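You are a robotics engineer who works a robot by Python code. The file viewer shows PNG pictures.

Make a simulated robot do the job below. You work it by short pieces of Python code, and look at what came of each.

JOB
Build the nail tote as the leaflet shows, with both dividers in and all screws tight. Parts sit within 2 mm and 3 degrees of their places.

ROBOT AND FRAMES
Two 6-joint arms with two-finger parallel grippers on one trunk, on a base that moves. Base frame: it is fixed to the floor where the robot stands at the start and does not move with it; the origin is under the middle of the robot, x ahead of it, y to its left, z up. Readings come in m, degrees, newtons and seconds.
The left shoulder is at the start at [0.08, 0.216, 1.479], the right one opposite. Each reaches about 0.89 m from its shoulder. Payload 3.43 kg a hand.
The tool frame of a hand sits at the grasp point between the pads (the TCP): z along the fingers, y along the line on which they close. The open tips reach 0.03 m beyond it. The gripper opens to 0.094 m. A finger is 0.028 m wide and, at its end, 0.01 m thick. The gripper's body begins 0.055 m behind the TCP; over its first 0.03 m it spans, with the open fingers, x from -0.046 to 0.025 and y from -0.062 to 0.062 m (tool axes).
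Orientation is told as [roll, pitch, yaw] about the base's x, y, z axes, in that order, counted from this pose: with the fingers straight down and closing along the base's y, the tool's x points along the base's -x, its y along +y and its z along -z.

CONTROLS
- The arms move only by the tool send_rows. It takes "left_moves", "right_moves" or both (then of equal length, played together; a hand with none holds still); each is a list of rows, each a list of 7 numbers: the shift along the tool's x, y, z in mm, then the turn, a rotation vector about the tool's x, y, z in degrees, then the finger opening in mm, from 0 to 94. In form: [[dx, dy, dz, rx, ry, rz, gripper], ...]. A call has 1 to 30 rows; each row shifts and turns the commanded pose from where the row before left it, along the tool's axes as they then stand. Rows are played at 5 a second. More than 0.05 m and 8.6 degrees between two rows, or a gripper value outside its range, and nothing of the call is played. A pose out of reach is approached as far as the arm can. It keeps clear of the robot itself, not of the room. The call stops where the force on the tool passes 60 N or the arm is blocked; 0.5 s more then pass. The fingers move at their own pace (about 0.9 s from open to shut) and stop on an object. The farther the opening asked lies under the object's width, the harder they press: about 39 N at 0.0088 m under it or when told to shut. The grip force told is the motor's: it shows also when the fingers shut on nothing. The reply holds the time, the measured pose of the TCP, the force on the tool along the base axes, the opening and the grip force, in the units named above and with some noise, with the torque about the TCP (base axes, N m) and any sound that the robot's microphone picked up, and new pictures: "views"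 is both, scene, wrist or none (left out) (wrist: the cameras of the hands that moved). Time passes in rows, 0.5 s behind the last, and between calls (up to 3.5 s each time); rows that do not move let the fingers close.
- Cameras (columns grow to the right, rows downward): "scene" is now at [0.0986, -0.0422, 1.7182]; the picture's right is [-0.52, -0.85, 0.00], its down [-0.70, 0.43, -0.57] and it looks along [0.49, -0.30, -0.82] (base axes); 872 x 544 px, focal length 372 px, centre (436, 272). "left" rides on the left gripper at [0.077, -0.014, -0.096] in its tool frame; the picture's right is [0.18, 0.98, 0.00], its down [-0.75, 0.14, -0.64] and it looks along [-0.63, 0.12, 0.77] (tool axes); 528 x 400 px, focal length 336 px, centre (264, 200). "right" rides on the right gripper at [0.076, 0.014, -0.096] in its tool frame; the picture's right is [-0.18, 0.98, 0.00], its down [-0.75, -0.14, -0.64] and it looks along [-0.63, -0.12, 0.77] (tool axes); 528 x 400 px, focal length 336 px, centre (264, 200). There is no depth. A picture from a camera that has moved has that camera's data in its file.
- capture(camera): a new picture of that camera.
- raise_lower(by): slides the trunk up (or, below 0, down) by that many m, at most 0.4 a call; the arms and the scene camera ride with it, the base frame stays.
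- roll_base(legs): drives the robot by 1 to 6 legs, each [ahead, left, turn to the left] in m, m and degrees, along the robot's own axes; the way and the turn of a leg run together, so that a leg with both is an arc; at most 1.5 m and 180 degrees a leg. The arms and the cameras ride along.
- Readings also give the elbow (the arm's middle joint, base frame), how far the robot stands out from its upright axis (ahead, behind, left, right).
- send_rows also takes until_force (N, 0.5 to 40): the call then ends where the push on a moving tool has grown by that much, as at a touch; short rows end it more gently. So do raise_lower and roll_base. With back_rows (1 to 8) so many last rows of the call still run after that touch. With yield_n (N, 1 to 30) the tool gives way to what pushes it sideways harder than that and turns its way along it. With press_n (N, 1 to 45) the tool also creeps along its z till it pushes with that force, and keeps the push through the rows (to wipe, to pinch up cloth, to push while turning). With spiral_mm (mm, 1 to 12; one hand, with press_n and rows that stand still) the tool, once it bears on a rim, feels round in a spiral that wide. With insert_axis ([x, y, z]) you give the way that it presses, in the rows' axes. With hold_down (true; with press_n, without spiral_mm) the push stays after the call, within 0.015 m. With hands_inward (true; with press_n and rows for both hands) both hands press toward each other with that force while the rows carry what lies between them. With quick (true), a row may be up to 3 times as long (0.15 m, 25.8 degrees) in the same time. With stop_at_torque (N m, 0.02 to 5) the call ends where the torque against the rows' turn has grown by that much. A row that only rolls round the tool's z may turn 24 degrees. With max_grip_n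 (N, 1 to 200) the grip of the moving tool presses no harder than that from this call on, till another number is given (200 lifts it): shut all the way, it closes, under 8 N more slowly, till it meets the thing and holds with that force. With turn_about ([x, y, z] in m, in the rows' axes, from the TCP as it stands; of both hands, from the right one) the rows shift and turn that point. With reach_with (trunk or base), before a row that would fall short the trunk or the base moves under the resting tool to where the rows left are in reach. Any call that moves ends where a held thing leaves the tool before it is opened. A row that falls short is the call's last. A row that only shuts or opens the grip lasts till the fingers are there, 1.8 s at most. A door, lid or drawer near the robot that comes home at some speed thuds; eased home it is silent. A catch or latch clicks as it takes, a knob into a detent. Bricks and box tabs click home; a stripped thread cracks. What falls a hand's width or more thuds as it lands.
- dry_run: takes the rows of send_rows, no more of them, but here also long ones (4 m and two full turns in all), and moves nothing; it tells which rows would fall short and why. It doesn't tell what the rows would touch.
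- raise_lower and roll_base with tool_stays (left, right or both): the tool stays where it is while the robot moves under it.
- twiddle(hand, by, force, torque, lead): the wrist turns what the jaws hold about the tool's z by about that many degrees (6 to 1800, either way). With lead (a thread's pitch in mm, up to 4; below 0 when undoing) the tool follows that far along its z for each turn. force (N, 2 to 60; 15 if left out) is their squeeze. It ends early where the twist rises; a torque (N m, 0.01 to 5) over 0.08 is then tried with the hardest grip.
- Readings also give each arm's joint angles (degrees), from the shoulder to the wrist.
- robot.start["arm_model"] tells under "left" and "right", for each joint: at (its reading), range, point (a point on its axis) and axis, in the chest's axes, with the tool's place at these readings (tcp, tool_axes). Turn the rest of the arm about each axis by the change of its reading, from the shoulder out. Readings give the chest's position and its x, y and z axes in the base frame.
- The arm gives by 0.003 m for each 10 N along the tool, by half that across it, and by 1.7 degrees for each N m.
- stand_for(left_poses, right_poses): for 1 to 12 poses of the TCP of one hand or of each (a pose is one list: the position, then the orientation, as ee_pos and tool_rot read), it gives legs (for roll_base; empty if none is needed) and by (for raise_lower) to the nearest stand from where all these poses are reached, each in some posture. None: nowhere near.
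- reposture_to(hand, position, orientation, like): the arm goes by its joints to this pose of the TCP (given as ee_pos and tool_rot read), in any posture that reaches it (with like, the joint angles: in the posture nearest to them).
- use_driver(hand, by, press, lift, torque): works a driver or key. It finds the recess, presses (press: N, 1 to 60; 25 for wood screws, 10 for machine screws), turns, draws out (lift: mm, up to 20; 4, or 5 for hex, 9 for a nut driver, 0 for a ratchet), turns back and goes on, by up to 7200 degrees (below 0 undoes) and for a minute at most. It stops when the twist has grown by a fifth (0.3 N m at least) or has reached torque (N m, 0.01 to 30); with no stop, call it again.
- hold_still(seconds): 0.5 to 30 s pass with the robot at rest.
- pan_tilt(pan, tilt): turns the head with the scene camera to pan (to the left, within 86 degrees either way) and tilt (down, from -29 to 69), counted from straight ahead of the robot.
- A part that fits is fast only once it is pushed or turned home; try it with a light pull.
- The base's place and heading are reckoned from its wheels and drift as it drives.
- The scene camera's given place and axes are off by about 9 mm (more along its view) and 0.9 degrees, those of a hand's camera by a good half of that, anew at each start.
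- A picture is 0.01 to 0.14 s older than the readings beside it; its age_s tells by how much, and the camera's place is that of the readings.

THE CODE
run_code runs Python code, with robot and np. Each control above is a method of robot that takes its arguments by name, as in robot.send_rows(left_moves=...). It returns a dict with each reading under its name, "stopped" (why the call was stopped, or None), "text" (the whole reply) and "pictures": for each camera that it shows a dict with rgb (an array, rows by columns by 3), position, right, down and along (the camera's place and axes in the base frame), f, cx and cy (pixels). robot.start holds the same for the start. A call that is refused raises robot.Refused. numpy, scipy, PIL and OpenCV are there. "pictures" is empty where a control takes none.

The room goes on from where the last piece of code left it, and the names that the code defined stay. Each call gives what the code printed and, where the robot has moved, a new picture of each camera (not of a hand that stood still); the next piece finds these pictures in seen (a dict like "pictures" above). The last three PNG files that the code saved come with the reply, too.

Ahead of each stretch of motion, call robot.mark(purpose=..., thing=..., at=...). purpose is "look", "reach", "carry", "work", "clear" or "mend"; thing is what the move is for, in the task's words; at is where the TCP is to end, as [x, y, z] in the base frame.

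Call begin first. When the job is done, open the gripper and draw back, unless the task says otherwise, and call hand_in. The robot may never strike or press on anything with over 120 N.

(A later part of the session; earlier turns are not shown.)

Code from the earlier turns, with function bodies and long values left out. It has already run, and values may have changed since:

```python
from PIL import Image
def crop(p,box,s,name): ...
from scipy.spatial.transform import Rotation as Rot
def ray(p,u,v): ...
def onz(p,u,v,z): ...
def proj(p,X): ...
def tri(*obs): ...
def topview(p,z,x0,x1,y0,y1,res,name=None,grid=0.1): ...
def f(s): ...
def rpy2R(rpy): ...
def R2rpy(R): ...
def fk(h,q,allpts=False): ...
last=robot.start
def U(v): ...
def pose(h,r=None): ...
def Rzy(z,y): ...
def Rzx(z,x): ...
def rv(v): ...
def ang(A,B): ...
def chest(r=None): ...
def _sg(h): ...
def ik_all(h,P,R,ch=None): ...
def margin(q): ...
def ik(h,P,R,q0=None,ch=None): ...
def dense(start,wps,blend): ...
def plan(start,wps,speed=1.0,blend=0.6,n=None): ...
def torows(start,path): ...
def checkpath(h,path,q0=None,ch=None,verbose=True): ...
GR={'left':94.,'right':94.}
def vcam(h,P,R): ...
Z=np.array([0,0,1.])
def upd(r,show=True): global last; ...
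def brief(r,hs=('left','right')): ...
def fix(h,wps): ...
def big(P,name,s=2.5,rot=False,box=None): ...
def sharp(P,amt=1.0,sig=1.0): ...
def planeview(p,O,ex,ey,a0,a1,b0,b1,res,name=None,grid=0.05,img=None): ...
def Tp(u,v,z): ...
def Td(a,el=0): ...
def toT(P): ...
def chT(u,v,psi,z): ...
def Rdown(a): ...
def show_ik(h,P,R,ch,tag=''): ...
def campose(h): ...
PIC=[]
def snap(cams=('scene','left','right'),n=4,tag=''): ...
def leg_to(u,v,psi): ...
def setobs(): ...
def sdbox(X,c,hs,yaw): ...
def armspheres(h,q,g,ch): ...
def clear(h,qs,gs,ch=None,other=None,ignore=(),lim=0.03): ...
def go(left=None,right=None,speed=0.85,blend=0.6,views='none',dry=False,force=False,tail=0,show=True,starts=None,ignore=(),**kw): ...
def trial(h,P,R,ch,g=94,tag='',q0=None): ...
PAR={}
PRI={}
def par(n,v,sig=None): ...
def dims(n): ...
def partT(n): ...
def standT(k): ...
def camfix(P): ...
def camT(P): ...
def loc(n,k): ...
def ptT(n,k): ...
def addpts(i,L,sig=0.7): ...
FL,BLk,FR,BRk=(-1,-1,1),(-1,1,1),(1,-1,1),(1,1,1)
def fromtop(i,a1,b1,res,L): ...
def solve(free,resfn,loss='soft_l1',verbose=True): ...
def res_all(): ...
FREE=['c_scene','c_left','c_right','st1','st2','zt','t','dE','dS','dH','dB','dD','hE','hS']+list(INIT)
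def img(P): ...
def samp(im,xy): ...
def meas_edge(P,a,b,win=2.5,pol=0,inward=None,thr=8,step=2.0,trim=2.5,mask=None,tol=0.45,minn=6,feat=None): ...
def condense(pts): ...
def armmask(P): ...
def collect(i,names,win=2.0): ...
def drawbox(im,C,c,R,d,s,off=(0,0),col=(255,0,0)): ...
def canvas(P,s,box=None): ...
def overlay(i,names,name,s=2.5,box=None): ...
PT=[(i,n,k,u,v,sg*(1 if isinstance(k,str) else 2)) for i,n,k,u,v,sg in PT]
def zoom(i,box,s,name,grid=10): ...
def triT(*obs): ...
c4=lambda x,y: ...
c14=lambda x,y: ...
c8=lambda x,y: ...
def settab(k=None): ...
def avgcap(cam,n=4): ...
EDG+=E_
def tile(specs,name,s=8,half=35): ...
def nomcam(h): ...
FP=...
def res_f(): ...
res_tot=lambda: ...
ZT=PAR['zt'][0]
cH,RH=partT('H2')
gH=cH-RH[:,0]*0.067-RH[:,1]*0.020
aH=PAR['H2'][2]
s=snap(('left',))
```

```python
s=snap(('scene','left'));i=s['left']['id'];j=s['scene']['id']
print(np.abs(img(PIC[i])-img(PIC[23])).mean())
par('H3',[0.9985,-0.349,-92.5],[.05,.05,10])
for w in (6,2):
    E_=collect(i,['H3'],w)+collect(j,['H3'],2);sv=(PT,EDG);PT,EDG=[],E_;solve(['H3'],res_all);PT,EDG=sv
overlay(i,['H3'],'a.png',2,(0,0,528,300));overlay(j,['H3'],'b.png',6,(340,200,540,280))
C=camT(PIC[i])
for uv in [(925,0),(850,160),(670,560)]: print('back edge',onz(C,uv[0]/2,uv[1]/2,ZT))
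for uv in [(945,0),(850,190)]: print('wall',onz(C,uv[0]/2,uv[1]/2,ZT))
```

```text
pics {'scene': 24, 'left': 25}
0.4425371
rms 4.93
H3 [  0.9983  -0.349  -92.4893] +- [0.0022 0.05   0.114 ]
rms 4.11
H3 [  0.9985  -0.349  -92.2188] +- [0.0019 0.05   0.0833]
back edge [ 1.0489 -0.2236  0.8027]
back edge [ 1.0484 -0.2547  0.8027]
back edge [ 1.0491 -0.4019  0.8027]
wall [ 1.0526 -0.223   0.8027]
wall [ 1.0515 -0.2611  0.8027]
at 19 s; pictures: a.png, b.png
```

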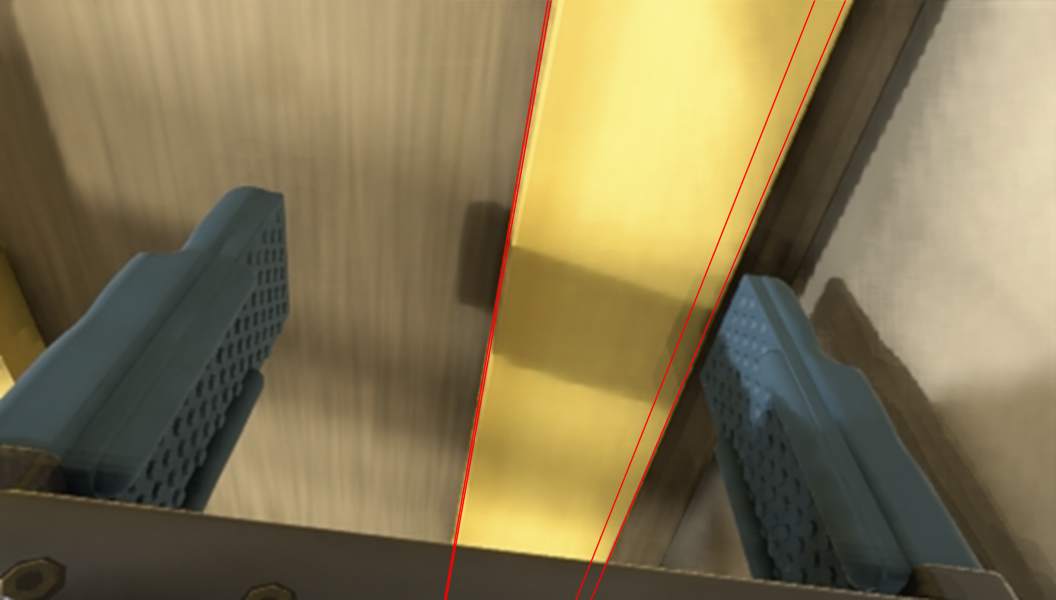

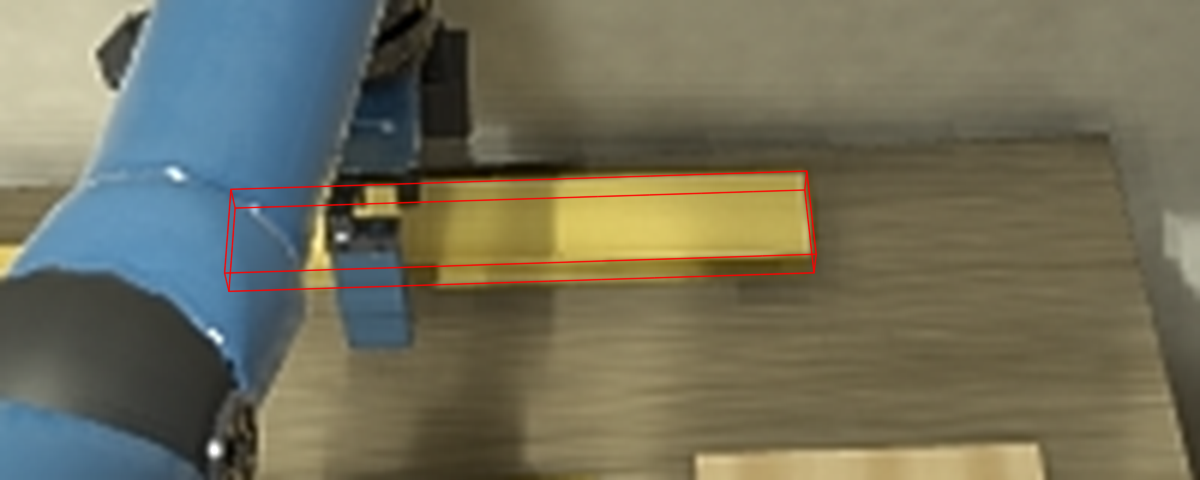

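```python
P0=toT(pose('left')[0]);aH=-92.4
r=go(left=[(Tp(0.9812,-0.283,0.852),Rdown(aH),94),(Tp(0.9812,-0.283,0.830),Rdown(aH),94)],speed=0.2,blend=0.05,until_force=4,force=True)
print(toT(pose('left')[0]))
s=snap(('left',));overlay(s['left']['id'],['H3'],'a.png',2,(0,0,528,300))
```

```text
left rows 4 min margin 25.6 max step 4.3 end [ 15.  49.   0.  28.   0. -76. -81.]
  near: {'table': (-0.003, 'finger', 3), 'wall': (-0.007, 'fingerb', 3)}
t 20.1 stopped: None
  left [0.8879, -0.5095, 0.8306] [0.1, 0.1, -106.0] F [-0.1, 0.5, 2.6] T [0.01, 0.15, -0.02] w 0.0921 gf 0.1
  right [0.3051, -0.9676, 1.0517] [0.1, -50.1, -14.6] F [0.3, -0.3, 0.3] T [-0.01, 0.0, 0.0] w 0.0942 gf 0.0
  > left joints allow a turn about the tool's z of: [90.0, -250.0]
[ 0.9816 -0.2842  0.8306]
pics {'left': 26}
at 20 s; pictures: scene, left, a.png
```

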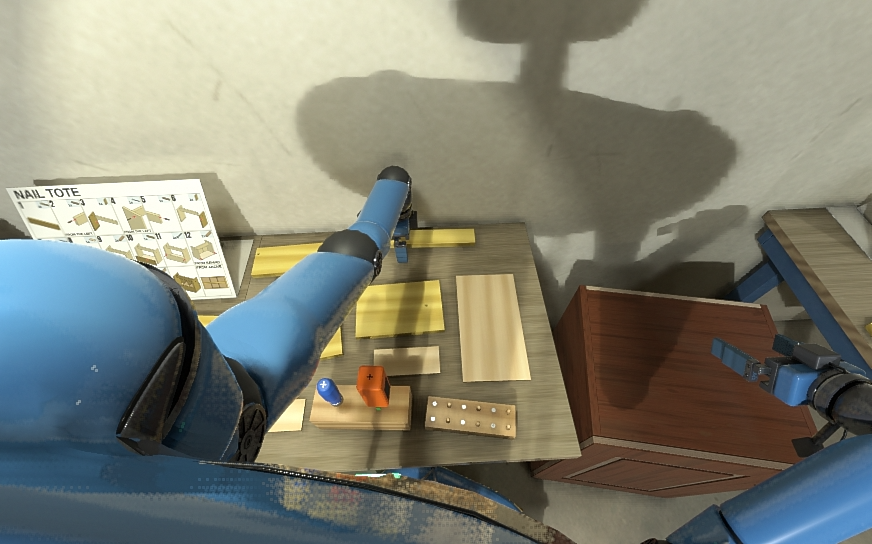

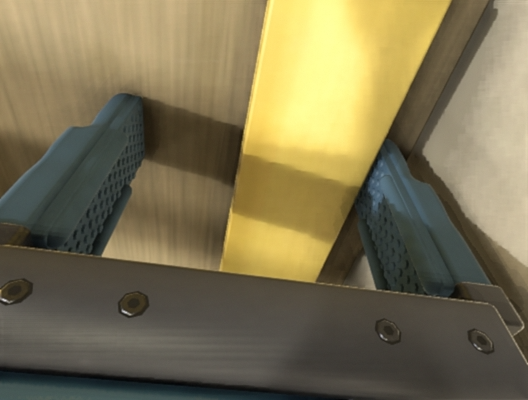

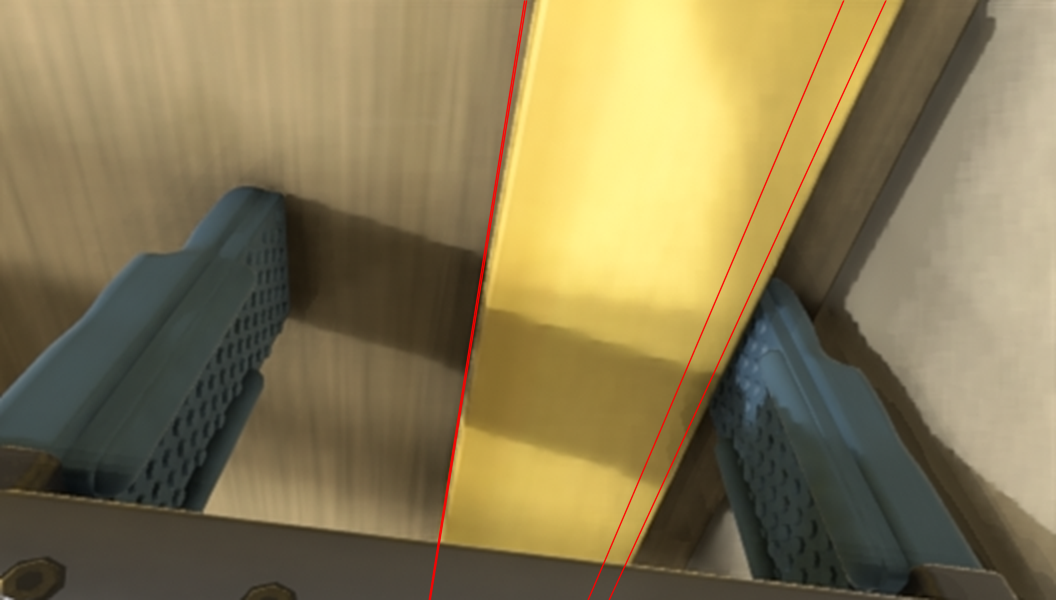

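```python
def rowsW(h,steps,R=None):
    """steps: (dP world, drot world deg, g) -> rows in tool axes"""
    R=pose(h)[1] if R is None else R;out=[]
    for d,w,g in steps:
        out.append([*(float(x) for x in R.T@np.asarray(d,float)*1000),*(float(x) for x in R.T@np.asarray(w,float)),float(g)]);R=rv(w)@R
    return out
O3=np.zeros(3)
def send(h,steps,show=True,**kw):
    r=robot.send_rows(**{h+'_moves':rowsW(h,steps)},**kw);GR[h]=float(steps[-1][2]);return upd(r,show)
r=send('left',[(Z*0.002,O3,94),(O3,O3,0),(O3,O3,0),(O3,O3,0)])
s=snap(('scene','left'));print(toT(pose('left')[0]))
```

```text
t 22.3 stopped: None
  left [0.8881, -0.5073, 0.8317] [0.2, 0.2, -106.0] F [0.4, 0.2, 0.9] T [0.01, -0.03, 0.03] w 0.0498 gf 38.9
  right [0.3054, -0.9676, 1.0516] [0.1, -50.1, -14.6] F [0.1, 0.7, 0.3] T [-0.02, -0.01, -0.01] w 0.0942 gf 0.1
  > left joints allow a turn about the tool's z of: [90.0, -250.0]
pics {'scene': 27, 'left': 28}
[ 0.9812 -0.282   0.8317]
at 22 s; pictures: scene, left
```

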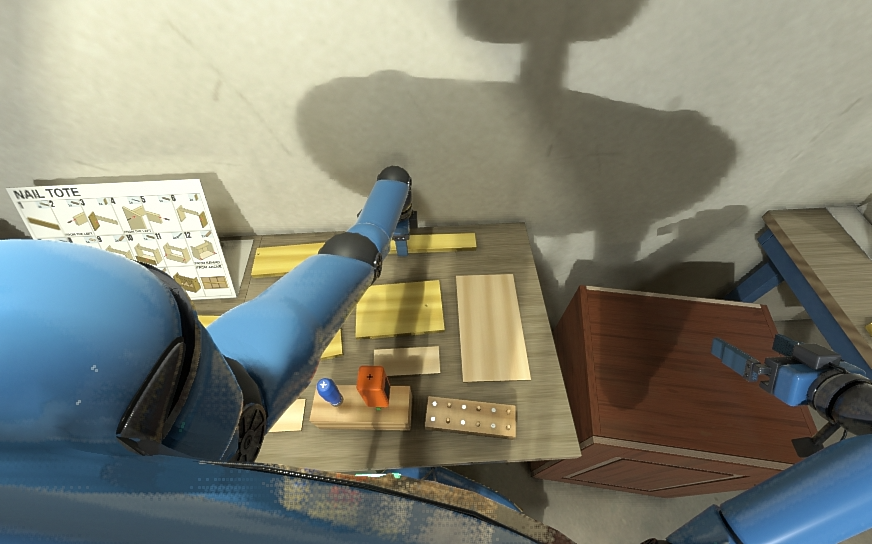

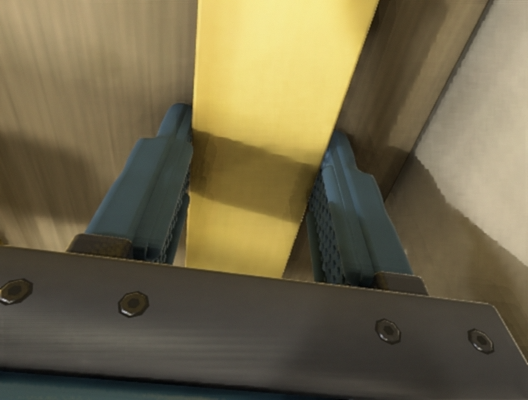

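```python
def toolT(P):
    """tool pose (table frame) of the hand that carries picture P, from the camera's given place"""
    N=nomcam(P['cam']);A=np.column_stack([P['right'],P['down'],P['along']]);u_,_,vt=np.linalg.svd(A);A=u_@vt
    R=A@np.column_stack([N['right'],N['down'],N['along']]).T;p=P['position']-R@N['position']
    Rs,t=standT(P['stand']);return Rs@p+t,Rs@R
p,R=toolT(PIC[28]);print(p,toT(pose('left')[0]),np.degrees(np.arctan2(-R[1,0],-R[0,0])))
for i in (15,16,22,25,26):
    Rs,t=standT(2);print(i,(toolT(PIC[i])[0]-(Rs@np.array(PIC[i]['read']['left_ee_pos'])+t))*1000)
par('H4',[0.9785,-0.349,-92.4],[.05,.05,10])
for k in ('left','right','scene'): par('k_'+k,[0.0],0.02)
E_=collect(28,['H4'],5)+collect(27,['H4'],2)+collect(26,['H3'],8)+collect(25,['H3'],5)+collect(27,['B','E2','D2','S2'],1.5);print(len(E_))
EDG+=E_
addpts(27,[('H4',BRk,475.6,233.3)],1.0)
def res_g():
    p,R=toolT(PIC[28]);c,Rh=partT('H4');l=R.T@(c-p)
    d=R.T@Rh[:,0]
    return np.array([(l[1]+d[1]*(0-l[0])/d[0])/0.0004,d[1]/0.003,(PAR['zt'][0]+PAR['fing'][1]-0.8312)/0.0006])
PRI['dH']=(np.array([0.271,0.050]),np.array([0.003,0.0002]))
FREE+=['H3','H4']
res_tot=lambda:np.concatenate([res_all(),res_f(),res_g()])
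solve(FREE,res_tot);settab();print(res_f().round(1),res_g())
overlay(28,['H4'],'a.png',2,(0,0,528,300));overlay(27,['H4'],'b.png',6,(340,200,540,280))
```

```text
[ 0.9826 -0.2837  0.831 ] [ 0.9812 -0.282   0.8317] -92.28706171833738
15 [ 0.9284 -0.6789 -0.2073]
16 [0.6174 0.6335 0.6905]
22 [-0.0193 -0.4174  0.7519]
25 [ 1.2767 -0.0152  0.0109]
26 [1.8058 1.6013 0.303 ]
21
rms 1.07
c_scene [ 0.0021 -0.0137 -0.0223 -0.0724 -0.873   0.333  -0.0008] +- [0.0011 0.0011 0.0019 0.0535 0.0569 0.0428 0.0017]
c_left [ 0.0045 -0.0006  0.0019 -0.3971 -0.3617 -0.4693 -0.0003] +- [0.0002 0.0003 0.0006 0.038  0.0442 0.0374 0.0014]
c_right [-0.0018  0.0025  0.0047 -0.3471 -0.1157 -0.3349  0.0002] +- [0.0004 0.0005 0.0007 0.1201 0.1341 0.129  0.002 ]
st1 [-0.0007  0.0025  0.0361] +- [0.0003 0.0007 0.0453]
st2 [-0.0019  0.0009  0.0917] +- [0.0004 0.0008 0.0499]
zt [0.8028] +- [0.0005]
t [0.0139] +- [0.0002]
dE [0.2101 0.1406] +- [0.0003 0.0002]
dS [0.3001 0.0907] +- [0.0008 0.0003]
dH [0.2716 0.0502] +- [0.0004 0.0001]
dB [0.2803 0.1501] +- [0.0004 0.0003]
dD [0.1505 0.0641] +- [0.0003 0.0002]
hE [0.0384] +- [0.0004]
hS [0.0076 0.0217] +- [0.0006 0.0008]
E1 [  0.7244  -0.0232 -81.7679] +- [0.0003 0.0002 0.1143]
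E2 [  0.7805  -0.2696 -88.7962] +- [0.0003 0.0004 0.0898]
S1 [  0.7546   0.2727 -95.6491] +- [0.0004 0.0005 0.1016]
S2 [  0.9546  -0.0306 -88.5052] +- [0.0006 0.0005 0.1694]
H [  0.9421  -0.4302 -91.3017] +- [0.0004 0.0006 0.0866]
B [ 0.726  -0.488  -2.3409] +- [0.0004 0.0005 0.0796]
D1 [  0.546    0.0118 -90.9199] +- [0.0002 0.0002 0.1757]
D2 [  0.6455  -0.2841 -90.9049] +- [0.0003 0.0004 0.177 ]
H2 [  0.9936  -0.3552 -92.4127] +- [0.0004 0.0012 0.1057]
fing [0.0142 0.0315 0.0015] +- [0.0001 0.0005 0.0002]
H3 [  0.998   -0.349  -92.9223] +- [0.0026 0.0499 0.0885]
H4 [  0.9802  -0.3499 -91.8064] +- [0.0004 0.0029 0.0856]
[ 0.6 -0.5  0.6 -0.3  0.9  1.  -1.1  1.5  0.2 -0.5 -0.3 -0.2 -0.4  1.5 -0.5  2.6 -0.4  0.3  0.8  0.1 -0.1  0.2  0.1 -1. ] [-0.5819  2.7983  5.2612]
at 22 s; pictures: a.png, b.png
```

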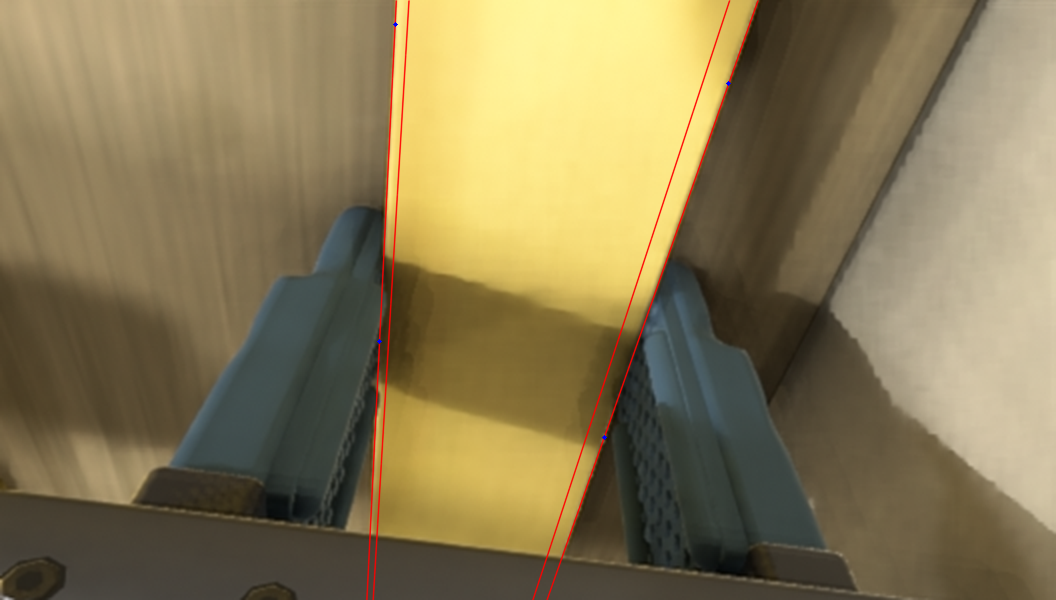

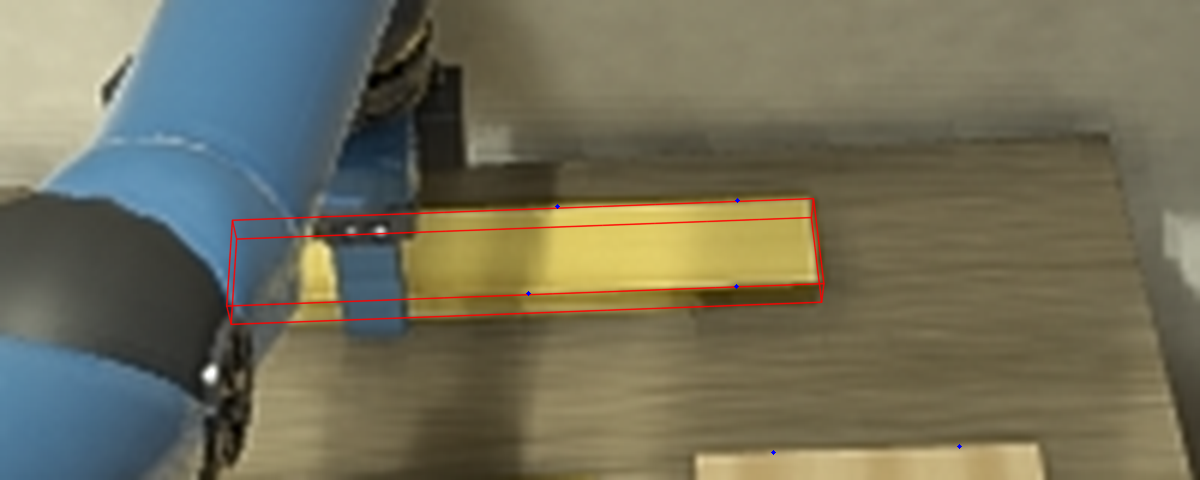

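```python
def proj(p,X):
    X=np.asarray(X,float)-p['position'];z=X@p['along'];x=(X@p['right'])/z;y=(X@p['down'])/z
    k=p.get('k1',0.0)
    if k: m=1+k*np.minimum(x*x+y*y,3);x=x*m;y=y*m
    return np.stack([p['cx']+p['f']*x,p['cy']+p['f']*y],-1)
def camfix(P):
    c=PAR['c_'+P['cam']];A=np.column_stack([P['right'],P['down'],P['along']]);u_,_,vt=np.linalg.svd(A);A=u_@vt
    e=PAR.get('e%d'%P.get('id',-1),np.zeros(6))
    A2=A@rv(c[3:6]+e[3:]);return dict(P,position=P['position']+A@c[:3]+e[:3],right=A2[:,0],down=A2[:,1],along=A2[:,2],f=P['f']*(1+c[6]),k1=PAR['k_'+P['cam']][0])
EDG=[e for e in EDG if e[0] not in (25,26)];FREE.remove('H3')
sv={k:v.copy() for k,v in PAR.items()}
solve(FREE+['k_left','k_scene'],res_tot,verbose=False)
for k in ('k_left','k_scene','c_left','c_scene','zt','fing','dH','dS','dE'): print(k,PAR[k])
print(res_g(),np.sqrt(np.mean(res_all()**2)))
PAR.update({k:v.copy() for k,v in sv.items()})
ids=sorted({e[0] for e in EDG if PIC[e[0]]['cam']!='scene'})
for i in ids: par('e%d'%i,np.zeros(6),[.0008,.0008,.0008,.1,.1,.1])
solve(FREE+['e%d'%i for i in ids],res_tot,verbose=False)
for k in ['c_left','c_scene','zt','fing','dH','dS','dE']+['e%d'%i for i in ids]: print(k,PAR[k])
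print(res_g(),np.sqrt(np.mean(res_all()**2)),res_f().round(1))
```

```text
k_left [-0.0069]
k_scene [-0.0078]
c_left [ 0.0047 -0.0012  0.0031 -0.4322 -0.4089 -0.4661  0.0007]
c_scene [ 0.0007 -0.0119 -0.0225 -0.0028 -0.7856  0.3866 -0.0007]
zt [0.8019]
fing [0.0141 0.0322 0.0013]
dH [0.2717 0.0501]
dS [0.3009 0.0909]
dE [0.2109 0.1408]
[-0.4319  2.6793  4.7243] 0.5285287235906537
c_left [ 0.0044  0.0008  0.0032 -0.1127 -0.389  -0.2151  0.0005]
c_scene [ 0.0014 -0.0124 -0.0191 -0.0574 -0.8255  0.4274 -0.0003]
zt [0.8014]
fing [0.0138 0.0301 0.0008]
dH [0.2707 0.0501]
dS [0.2995 0.0905]
dE [0.2102 0.1403]
e1 [-0.0002 -0.0008  0.0001 -0.0115 -0.0724 -0.0908]
e2 [-0.0001  0.0001 -0.      0.0093  0.0065  0.0018]
e6 [ 0.0006 -0.0002  0.0003 -0.0473  0.0521  0.0256]
e9 [-0.0005 -0.     -0.0003 -0.02   -0.0815 -0.0087]
e12 [-0.0009 -0.0004  0.0004 -0.0102  0.0026 -0.0829]
e15 [ 0.0001  0.0006  0.0008  0.0021 -0.0064 -0.0362]
e16 [ 0.      0.0003 -0.0002  0.0304 -0.0017  0.0074]
e22 [-0.0003  0.0005 -0.0005  0.0767  0.0234  0.0807]
e28 [ 0.0003 -0.0001 -0.0014  0.0166 -0.0115  0.0231]
[0.3252 1.1365 0.435 ] 0.3845264131206075 [-0.1 -0.1  0.4 -0.4  1.3 -0.4 -0.4  0.6  0.5 -0.1  0.  -0.3 -0.9  0.2 -0.3  1.8 -0.3  0.4  0.4 -0.1 -0.1  0.5  0.2 -1.3]
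at 22 s; pictures: none, as the robot has not moved
```

```python
FREE+=['e%d'%i for i in ids];settab();ZT=PAR['zt'][0]
p,R=toolT(PIC[28]);c,Rh=partT('H4');lH=R.T@(c-p);print(lH,R.T@Rh)
HC=np.array([0.85,-0.50,0.90])
RL=Rdown(-90);PL=Tp(*HC)-RL@lH
RR=Rzx(Td(0),Td(-90));PRpre=Tp(*HC)-Td(0)*0.085
trial('right',Tp(*HC),RR,chest(),14,'grasp',np.array(last['right_joint angles']))
P0,R0=pose('left')
go(left=[(P0+Z*0.04-Td(0)*0.01,None),(P0+Z*0.08-Td(0)*0.05,None),(PL,RL)],right=[(Tp(0.68,-0.62,0.97),Rzx(Td(0,-15),Td(-90)-Z*0.6),60),(PRpre,RR,45)],dry=True);
```

```text
[-0.067   0.0004  0.0223] [[-1.      0.0034  0.0056]
 [ 0.0034  1.      0.005 ]
 [-0.0056  0.005  -1.    ]]
grasp [ -33.   18.   56.   23.   18. -112.] m 54 {}
left rows 16 min margin 6.8 max step 8.6 end [  -5.   30.    0.   78.   -0. -108.  -59.]
right rows 16 min margin 19.7 max step 82.0 end [ -34.    2.    0.   76. -142.  -14.   53.]
  near: {'table': (0.008, 'finger', 0), 'wall': (0.001, 'body', 0), 'orange': (-0.018, 'upper', 14)}
  CLASH left {'table': (0.008, 'finger', 0), 'wall': (0.001, 'body', 0), 'orange': (-0.018, 'upper', 14)}
  near: {'sblock': (0.014, 'fore', 15)}
right hand would fall short: row 14 (row 14: the arm can't take that pose from this posture; short by 0.007 m and 1.0 degrees; another posture of the arm reaches the last pose; with reach_with the robot looks for a place from which the rows are in reach)
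at 22 s; pictures: scene
```

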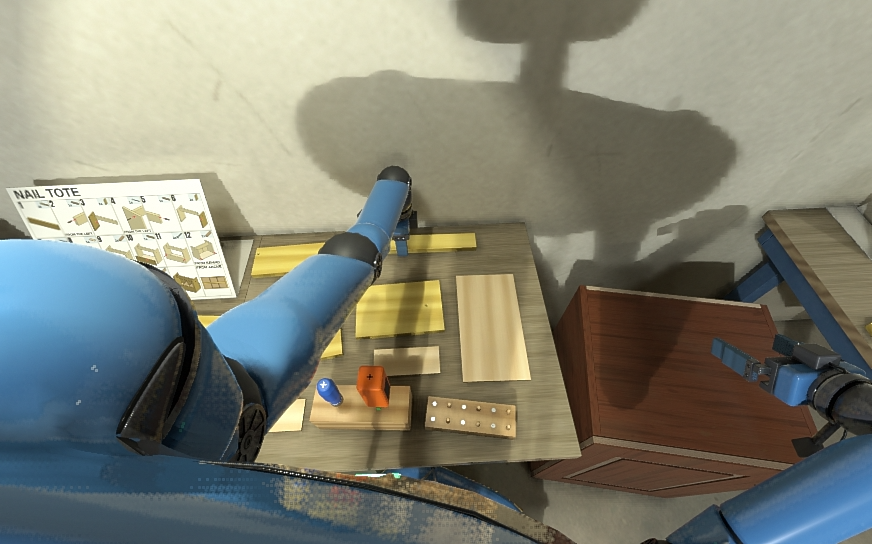

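```python
robot.mark(purpose='carry',thing='handle',at=Tp(0.82,-0.43,1.04).tolist())
r=upd(robot.raise_lower(by=0.135));print(r['chest position'])
s=snap(('scene','left'))
HC=np.array([0.85,-0.49,1.02]);al=30
RL=Rdown(-90+al);PL=Tp(*HC)-RL@lH
RR=Rzx(Td(al),Td(al-90));PRpre=Tp(*HC)-Td(al)*0.08
trial('right',Tp(*HC),RR,chest(),14,'grasp',np.array([-20,10,0,70,100,-40,-60.]))
P0,R0=pose('left')
go(left=[(P0+Z*0.02-Td(0)*0.04,None),(PL,RL)],right=[(Tp(0.68,-0.66,1.09),Rzx(Td(22,-15),Td(-68)-Z*0.9),60),(PRpre,RR,45)],dry=True);
```

```text
t 24.6 stopped: None
  left [0.8886, -0.5078, 0.9676] [0.2, 0.2, -105.9] F [0.2, -0.1, -1.3] T [0.1, -0.02, -0.01] w 0.0498 gf 38.6
  right [0.3069, -0.9666, 1.1872] [0.1, -50.1, -14.6] F [-0.4, 0.1, 0.6] T [-0.01, -0.01, 0.0] w 0.0942 gf 0.1
[0.1502, -0.3702, 1.4941]
pics {'scene': 29, 'left': 30}
grasp [-21.  26.  40. 121. -42. 142.] m 30 {}
left rows 18 min margin 6.3 max step 9.5 end [  -7.   25.    0.   84.   -0. -109.  -27.]
right rows 18 min margin -4.2 max step 346.1 end [-14.  12.   0.  62. 108. -44. 156.]
  near: {'wall': (0.005, 'body', 0)}
right hand would fall short: row 16, 17, 18 (row 16: joint 6 at its end (1 is at the shoulder); short by 0.018 m and 5.0 degrees; another posture of the arm reaches the last pose; with reach_with the robot looks for a place from which the rows are in reach)
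at 25 s; pictures: scene, right, left
```

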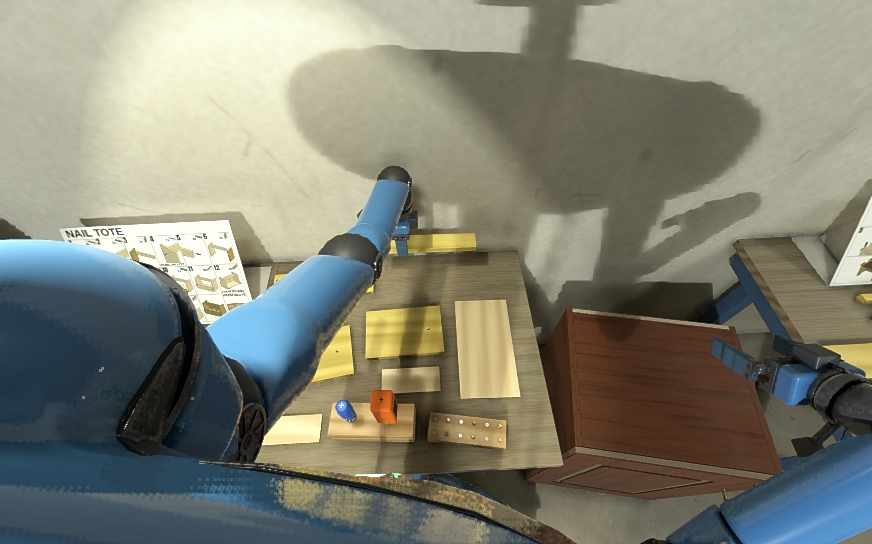

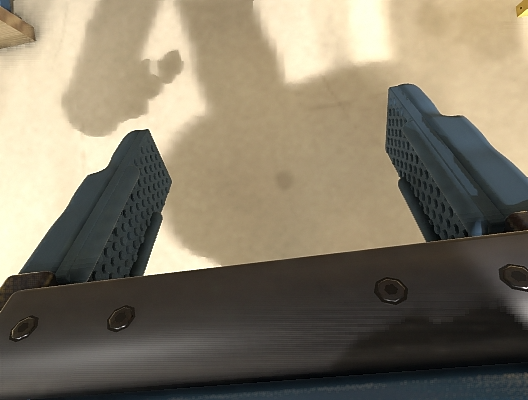

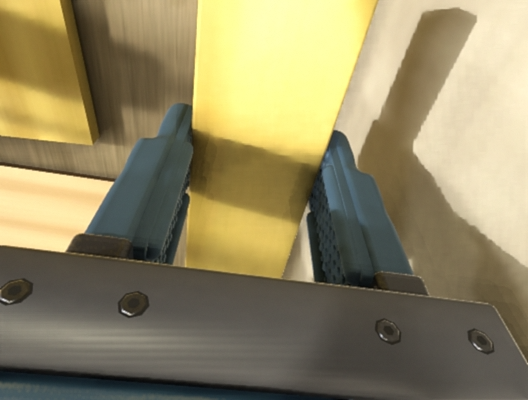

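```python
RR=Rzx(Td(al),Td(al+90))
trial('right',Tp(*HC),RR,chest(),14,'grasp',np.array([-20,10,0,70,100,-40,-60.]))
WL=[(P0+Z*0.02-Td(0)*0.04,None),(PL,RL)];WR=[(Tp(0.68,-0.66,1.09),Rzx(Td(22,-15),Td(112)*0.9-Z),60),(PRpre,RR,45)]
go(left=WL,right=WR,dry=True)
robot.mark(purpose='carry',thing='handle',at=PL.tolist())
r=go(left=WL,right=WR,views='wrist',tail=1)
s=snap()
for h in ('left','right'):
    Rs,t=standT(2);print(h,(toolT(dict(r['pictures'][h],cam=h,stand=2))[0]-(Rs@pose(h)[0]+t))*1000,(toolT(s[h])[0]-(Rs@pose(h)[0]+t))*1000)
```

```text
grasp [-21.  26.  40. 121. -42. -38.] m 38 {}
left rows 15 min margin 6.3 max step 10.7 end [  -7.   25.    0.   84.   -0. -109.  -27.]
right rows 15 min margin 18.6 max step 8.5 end [-14.  12.   0.  62. 108. -44. -24.]
  near: {'wall': (0.007, 'body', 0)}
every row is in reach
left rows 15 min margin 6.3 max step 10.7 end [  -7.   25.    0.   84.   -0. -109.  -27.]
right rows 15 min margin 18.6 max step 8.5 end [-14.  12.   0.  62. 108. -44. -24.]
  near: {'wall': (0.007, 'body', 0)}
t 29.4 stopped: None
  left [0.6931, -0.6149, 1.0415] [0.0, 0.0, -73.8] F [1.0, 0.6, -0.4] T [0.1, 0.0, 0.0] w 0.0498 gf 38.6
  right [0.6361, -0.7003, 1.0212] [89.9, -0.3, -73.7] F [0.4, 0.3, 0.7] T [-0.01, 0.02, -0.01] w 0.0446 gf 0.0
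  > left joints allow a turn about the tool's z of: [140.0, -200.0]
  > right joints allow a turn about the tool's z of: [190.0, -140.0]
pics {'scene': 31, 'left': 32, 'right': 33}
left [0.9316 1.8177 0.9431] [0.9316 1.8177 0.9431]
right [1.0535 0.6243 0.7478] [1.0535 0.6243 0.7478]
at 29 s; pictures: scene, right, left
```

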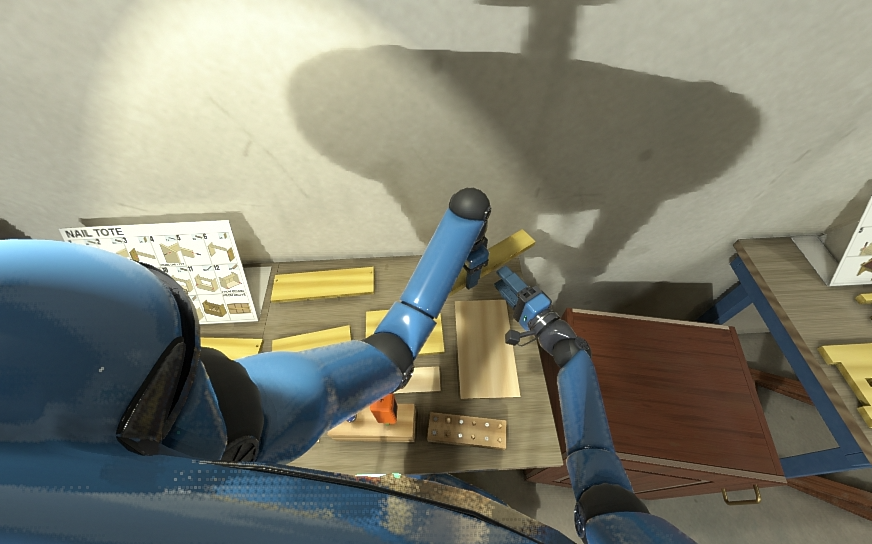

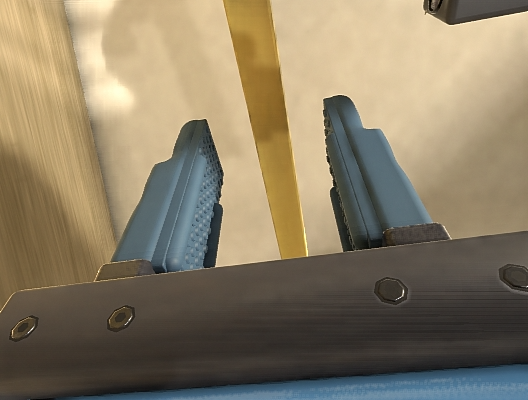

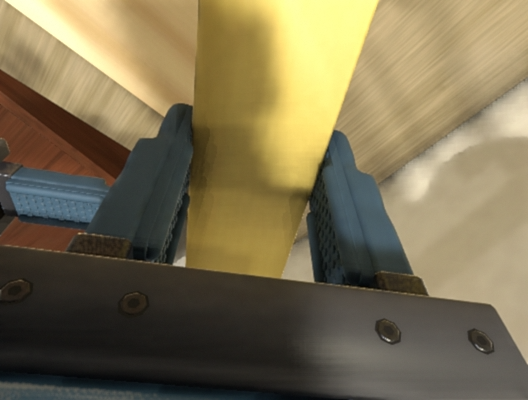

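```python
def readT(P,h):
    Rs,t=standT(P['stand']);p,R=pose(h,P['read']);return Rs@p+t,Rs@R
def fkT(P,h):
    Rs,t=standT(P['stand']);cp,cR=chest(P['read']);p,R=fk(h,np.array(P['read'][h+'_joint angles']));return Rs@(cp+cR@p)+t,Rs@cR@R
for P in PIC:
    if P['cam']!='scene' and P['id'] not in (18,20,23):
        a=toolT(P);b=readT(P,P['cam']);c=fkT(P,P['cam'])
        print(P['id'],P['cam'],'cam-read',((a[0]-b[0])*1000).round(1),np.degrees(Rot.from_matrix(a[1]@b[1].T).as_rotvec()).round(2),'fk-read',((c[0]-b[0])*1000).round(1),np.degrees(Rot.from_matrix(c[1]@b[1].T).as_rotvec()).round(2))
RH_L=toolT(PIC[28])[1].T@partT('H4')[1]
p,R=toolT(PIC[32]);cH=p+R@lH;RH=R@RH_L
im,off=canvas(PIC[33],2.5,(100,0,460,300));drawbox(im,camT(PIC[33]),cH,RH,dims('H'),2.5,off);Image.fromarray(im).save('a.png')
im,off=canvas(PIC[31],6,(420,210,600,360));drawbox(im,camT(PIC[31]),cH,RH,dims('H'),6,off);Image.fromarray(im).save('b.png')
```

```text
1 left cam-read [0.8 1.7 1.1] [ 0.15  0.15 -0.17] fk-read [-0.6  0.3 -0.3] [0.1  0.02 0.01]
2 right cam-read [0.6 0.3 0.8] [-0.02 -0.    0.08] fk-read [-0.3  0.3 -0.5] [ 0.11 -0.04  0.01]
3 left cam-read [-0.1  0.1  1.8] [-0.05 -0.02 -0.15] fk-read [0.4 0.  1.1] [-0.03 -0.21 -0.01]
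6 left cam-read [-0.8  1.6 -0. ] [ 0.07 -0.04  0.14] fk-read [-0.1  0.2 -0. ] [ 0.08 -0.15  0.18]
7 right cam-read [0.2 1.5 0.8] [-0.09  0.03  0.05] fk-read [0.9 0.8 0.3] [-0.03 -0.02  0.02]
9 left cam-read [ 0.7  1.  -0.9] [ 0.   -0.04  0.04] fk-read [-0.   0.5 -1.5] [ 0.01  0.03 -0.03]
10 right cam-read [0.3 1.1 1.2] [-0.03 -0.02  0.2 ] fk-read [ 0.4 -0.1  0.5] [-0.11 -0.07  0.02]
12 left cam-read [1.2 1.2 1.3] [ 0.21  0.   -0.09] fk-read [0.2 1.  0.1] [ 0.07 -0.02 -0.05]
13 right cam-read [ 0.4 -0.3 -0.4] [-0.08 -0.16 -0.07] fk-read [ 0.1  0.3 -0.6] [-0.07 -0.21 -0.23]
15 left cam-read [ 0.9 -0.7 -0.2] [ 0.03 -0.02  0.  ] fk-read [-0.6 -0.1  0.4] [-0.    0.06 -0.  ]
16 left cam-read [0.6 0.6 0.7] [-0.01  0.03 -0.05] fk-read [-1.1  0.7  0.2] [-0.04  0.06 -0.05]
22 left cam-read [-0.  -0.4  0.8] [ 0.05  0.09 -0.14] fk-read [-0.8  0.2 -0.1] [ 0.04  0.06 -0.05]
25 left cam-read [ 1.3 -0.   0. ] [ 0.06  0.04 -0.05] fk-read [-0.1 -1.2 -0.4] [ 0.05 -0.05 -0.02]
26 left cam-read [1.8 1.6 0.3] [ 0.15 -0.08 -0.24] fk-read [-0.5  0.5 -1.1] [ 0.07 -0.03 -0.1 ]
28 left cam-read [ 1.3 -1.7 -0.7] [ 0.12 -0.09  0.02] fk-read [-0.2 -1.2 -0.9] [ 0.05 -0.03  0.08]
30 left cam-read [ 0.8  0.7 -1.4] [ 0.23 -0.04 -0.03] fk-read [-0.7 -1.  -0.5] [ 0.14 -0.05 -0.03]
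32 left cam-read [0.9 1.8 0.9] [ 0.01  0.06 -0.12] fk-read [-0.4  0.7  0.8] [-0.    0.01 -0.04]
33 right cam-read [1.1 0.6 0.7] [-0.02 -0.05  0.06] fk-read [ 0.7 -0.1  0.8] [-0.07 -0.06  0.02]
at 29 s; pictures: a.png, b.png
```

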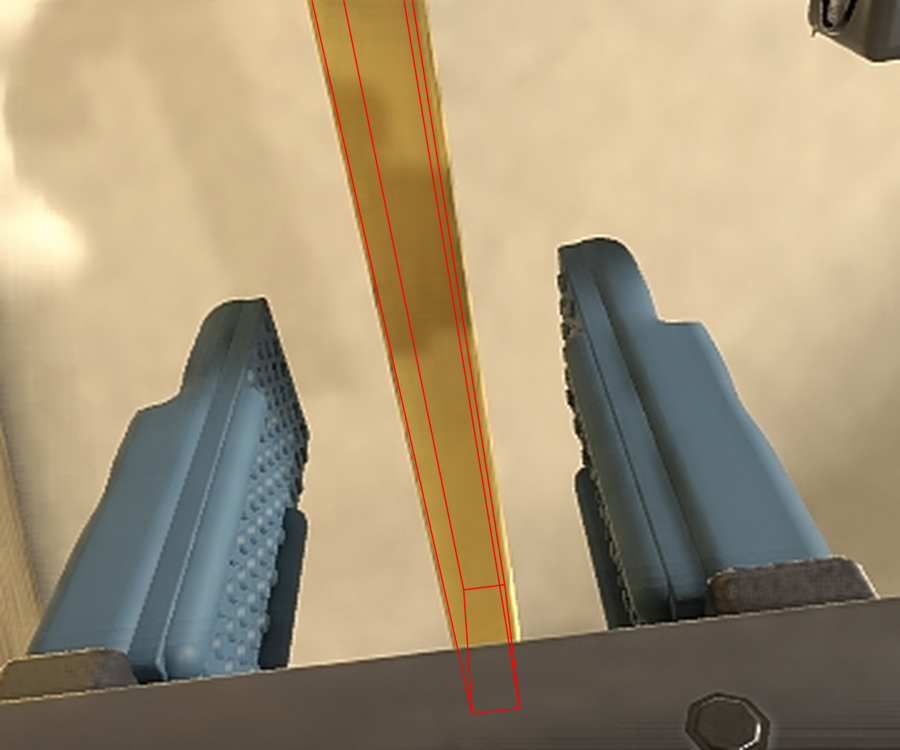

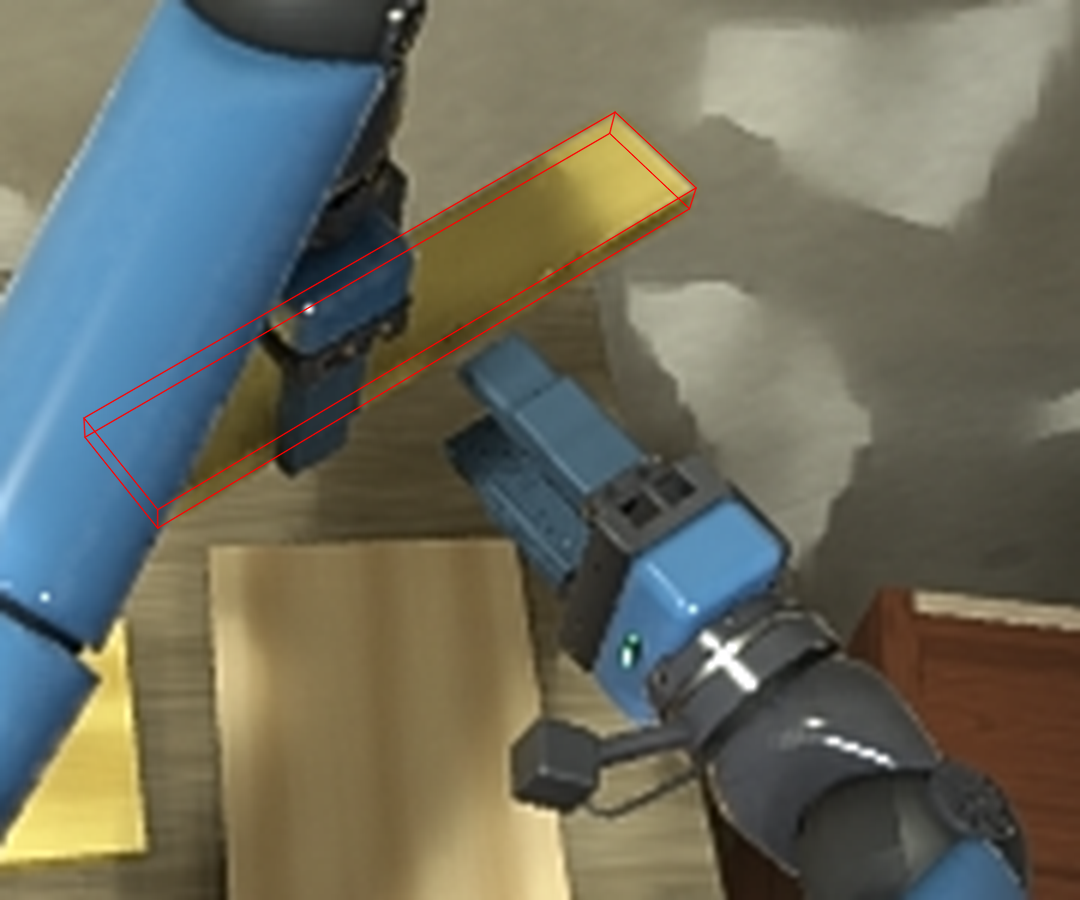

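```python
CB=np.array([0.0007,0.0006,0.0004])
def best(h,r=None,cam=True):
    """mean of the TCP reading, the joint-angle model and the camera's given place (odometry frame)"""
    r=r or last;p1,R1=pose(h,r);cp,cR=chest(r);p,R=fk(h,np.array(r[h+'_joint angles']));Ps=[p1,cp+cR@p];Rs=[R1,cR@R]
    if cam and r is last:
        P=robot.capture(camera=h)['pictures'][h];N=nomcam(h);A=np.column_stack([P['right'],P['down'],P['along']])
        R3=Rot.from_matrix(A@np.column_stack([N['right'],N['down'],N['along']]).T).as_matrix();Ps.append(P['position']-R3@N['position']-CB);Rs.append(R3)
    return np.mean(Ps,0),Rot.from_matrix(Rs).mean().as_matrix()
p,R=best('left');cHo=p+R@lH;RHo=R@RH_L
RR=Rzx(RHo[:,1],-RHo[:,0])
print(toT(cHo),R2rpy(RR),toT(best('right')[0]))
robot.mark(purpose='reach',thing='handle',at=cHo.tolist())
r=go(right=[(cHo,RR,40)],speed=0.45,starts={'right':best('right')},tail=1)
print((best('right')[0]-cHo)*1000)
r=send('right',[(O3,O3,0),(O3,O3,0),(O3,O3,0)])
s=snap()
```

```text
[ 0.85   -0.4898  1.0196] [ 89.693   -0.3089 -73.6578] [ 0.7816 -0.529   1.0216]
right rows 5 min margin 37.8 max step 6.4 end [-21.  26.   0.  40. 120. -41. -38.]
  near: {'arm': (0.028, 'body-body', 4)}
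t 31.7 stopped: None
  left [0.6931, -0.6148, 1.0415] [0.0, 0.0, -73.8] F [-0.2, -0.3, -0.8] T [0.07, 0.04, 0.01] w 0.0498 gf 39.6
  right [0.7102, -0.6794, 1.0176] [90.0, 0.0, -73.7] F [0.1, -0.4, -1.0] T [0.02, -0.04, 0.0] w 0.0402 gf 0.0
  > right joints allow a turn about the tool's z of: [210.0, -130.0]
[-1.6653 -1.0049 -2.0022]
t 33.0 stopped: None
  left [0.6931, -0.6142, 1.0399] [0.0, 0.2, -73.8] F [0.5, -0.1, -5.0] T [0.18, 0.05, 0.01] w 0.0499 gf 39.0
  right [0.7114, -0.6813, 1.0179] [90.0, 0.1, -73.7] F [-0.3, 0.1, 2.8] T [0.05, -0.01, -0.01] w 0.0218 gf 38.8
  > right joints allow a turn about the tool's z of: [210.0, -130.0]
pics {'scene': 34, 'left': 35, 'right': 36}
at 33 s; pictures: scene, right
```

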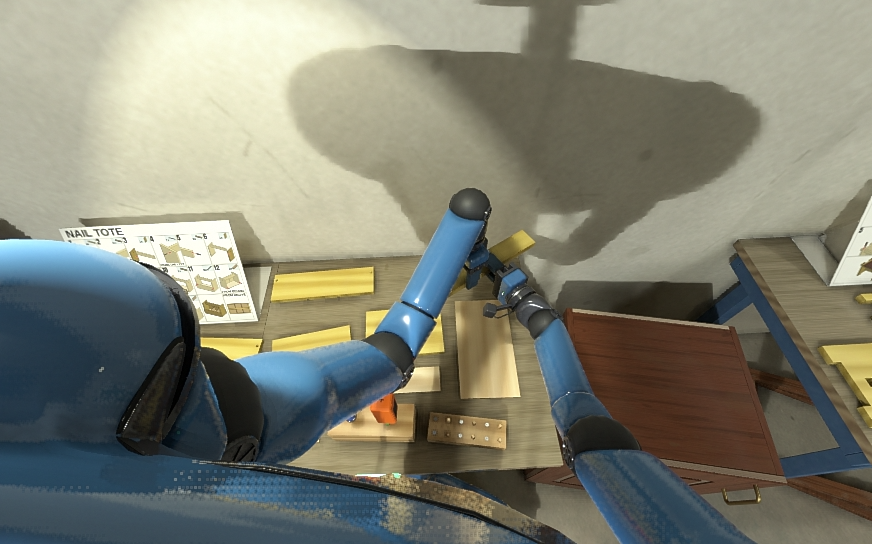

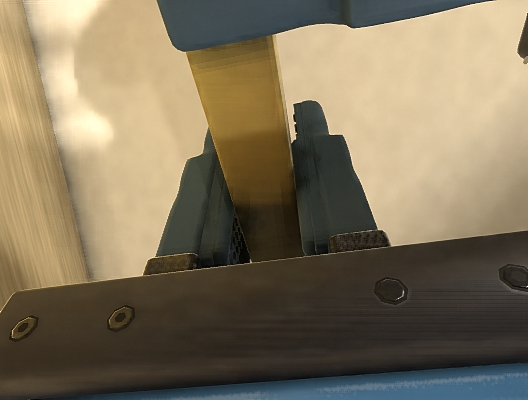

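```python
p,R=toolT(PIC[35]);cH=p+R@lH;RH=R@RH_L
im,off=canvas(PIC[36],4.5,(130,20,400,280));drawbox(im,camT(PIC[36]),cH,RH,dims('H'),4.5,off);Image.fromarray(im).save('a.png')
zoom(35,(60,60,330,280),4.5,'b.png',20)
zoom(33,(150,85,400,280),5,'c.png',20)
print(last['text'])
```

```text
t: 33.0
left_ee_pos: [0.6931, -0.6142, 1.0399]
left_tool_rot: [0.0, 0.2, -73.8]
left_force: [0.5, -0.1, -5.0]
left_mean force: [0.27, -0.05, -2.41]
left_wrist_torque: [0.18, 0.05, 0.01]
left_grip_width: 0.0499
left_grip_force: 39.0
left_joint angles: [-6.6, 24.7, 0.0, 83.9, -0.1, -108.8, -27.5]
left_elbow: [0.4748, -0.386, 1.178]
right_ee_pos: [0.7114, -0.6813, 1.0179]
right_tool_rot: [90.0, 0.1, -73.7]
right_force: [-0.3, 0.1, 2.8]
right_mean force: [-0.26, 0.26, 1.35]
right_wrist_torque: [0.05, -0.01, -0.01]
right_grip_width: 0.0218
right_grip_force: 38.8
right_joint angles: [-20.8, 25.9, 0.0, 39.7, 120.4, -41.9, -38.1]
right_elbow: [0.2543, -0.651, 1.1828]
right joints allow a turn about the tool's z of: [210.0, -130.0]
trunk travel left (down, up): [-0.825, 0.015]
robot x, y, heading: [0.1502, -0.3675, -39.6]
stands out: [0.659, 0.371, 0.38, 0.333]
chest position: [0.1501, -0.3703, 1.4941]
chest axes: [[0.77, -0.6381, -0.0004], [0.6381, 0.77, 0.0], [0.0003, -0.0002, 1.0]]
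head pan, tilt: [21.9, 56.0]
at 33 s; pictures: a.png, b.png, c.png
```

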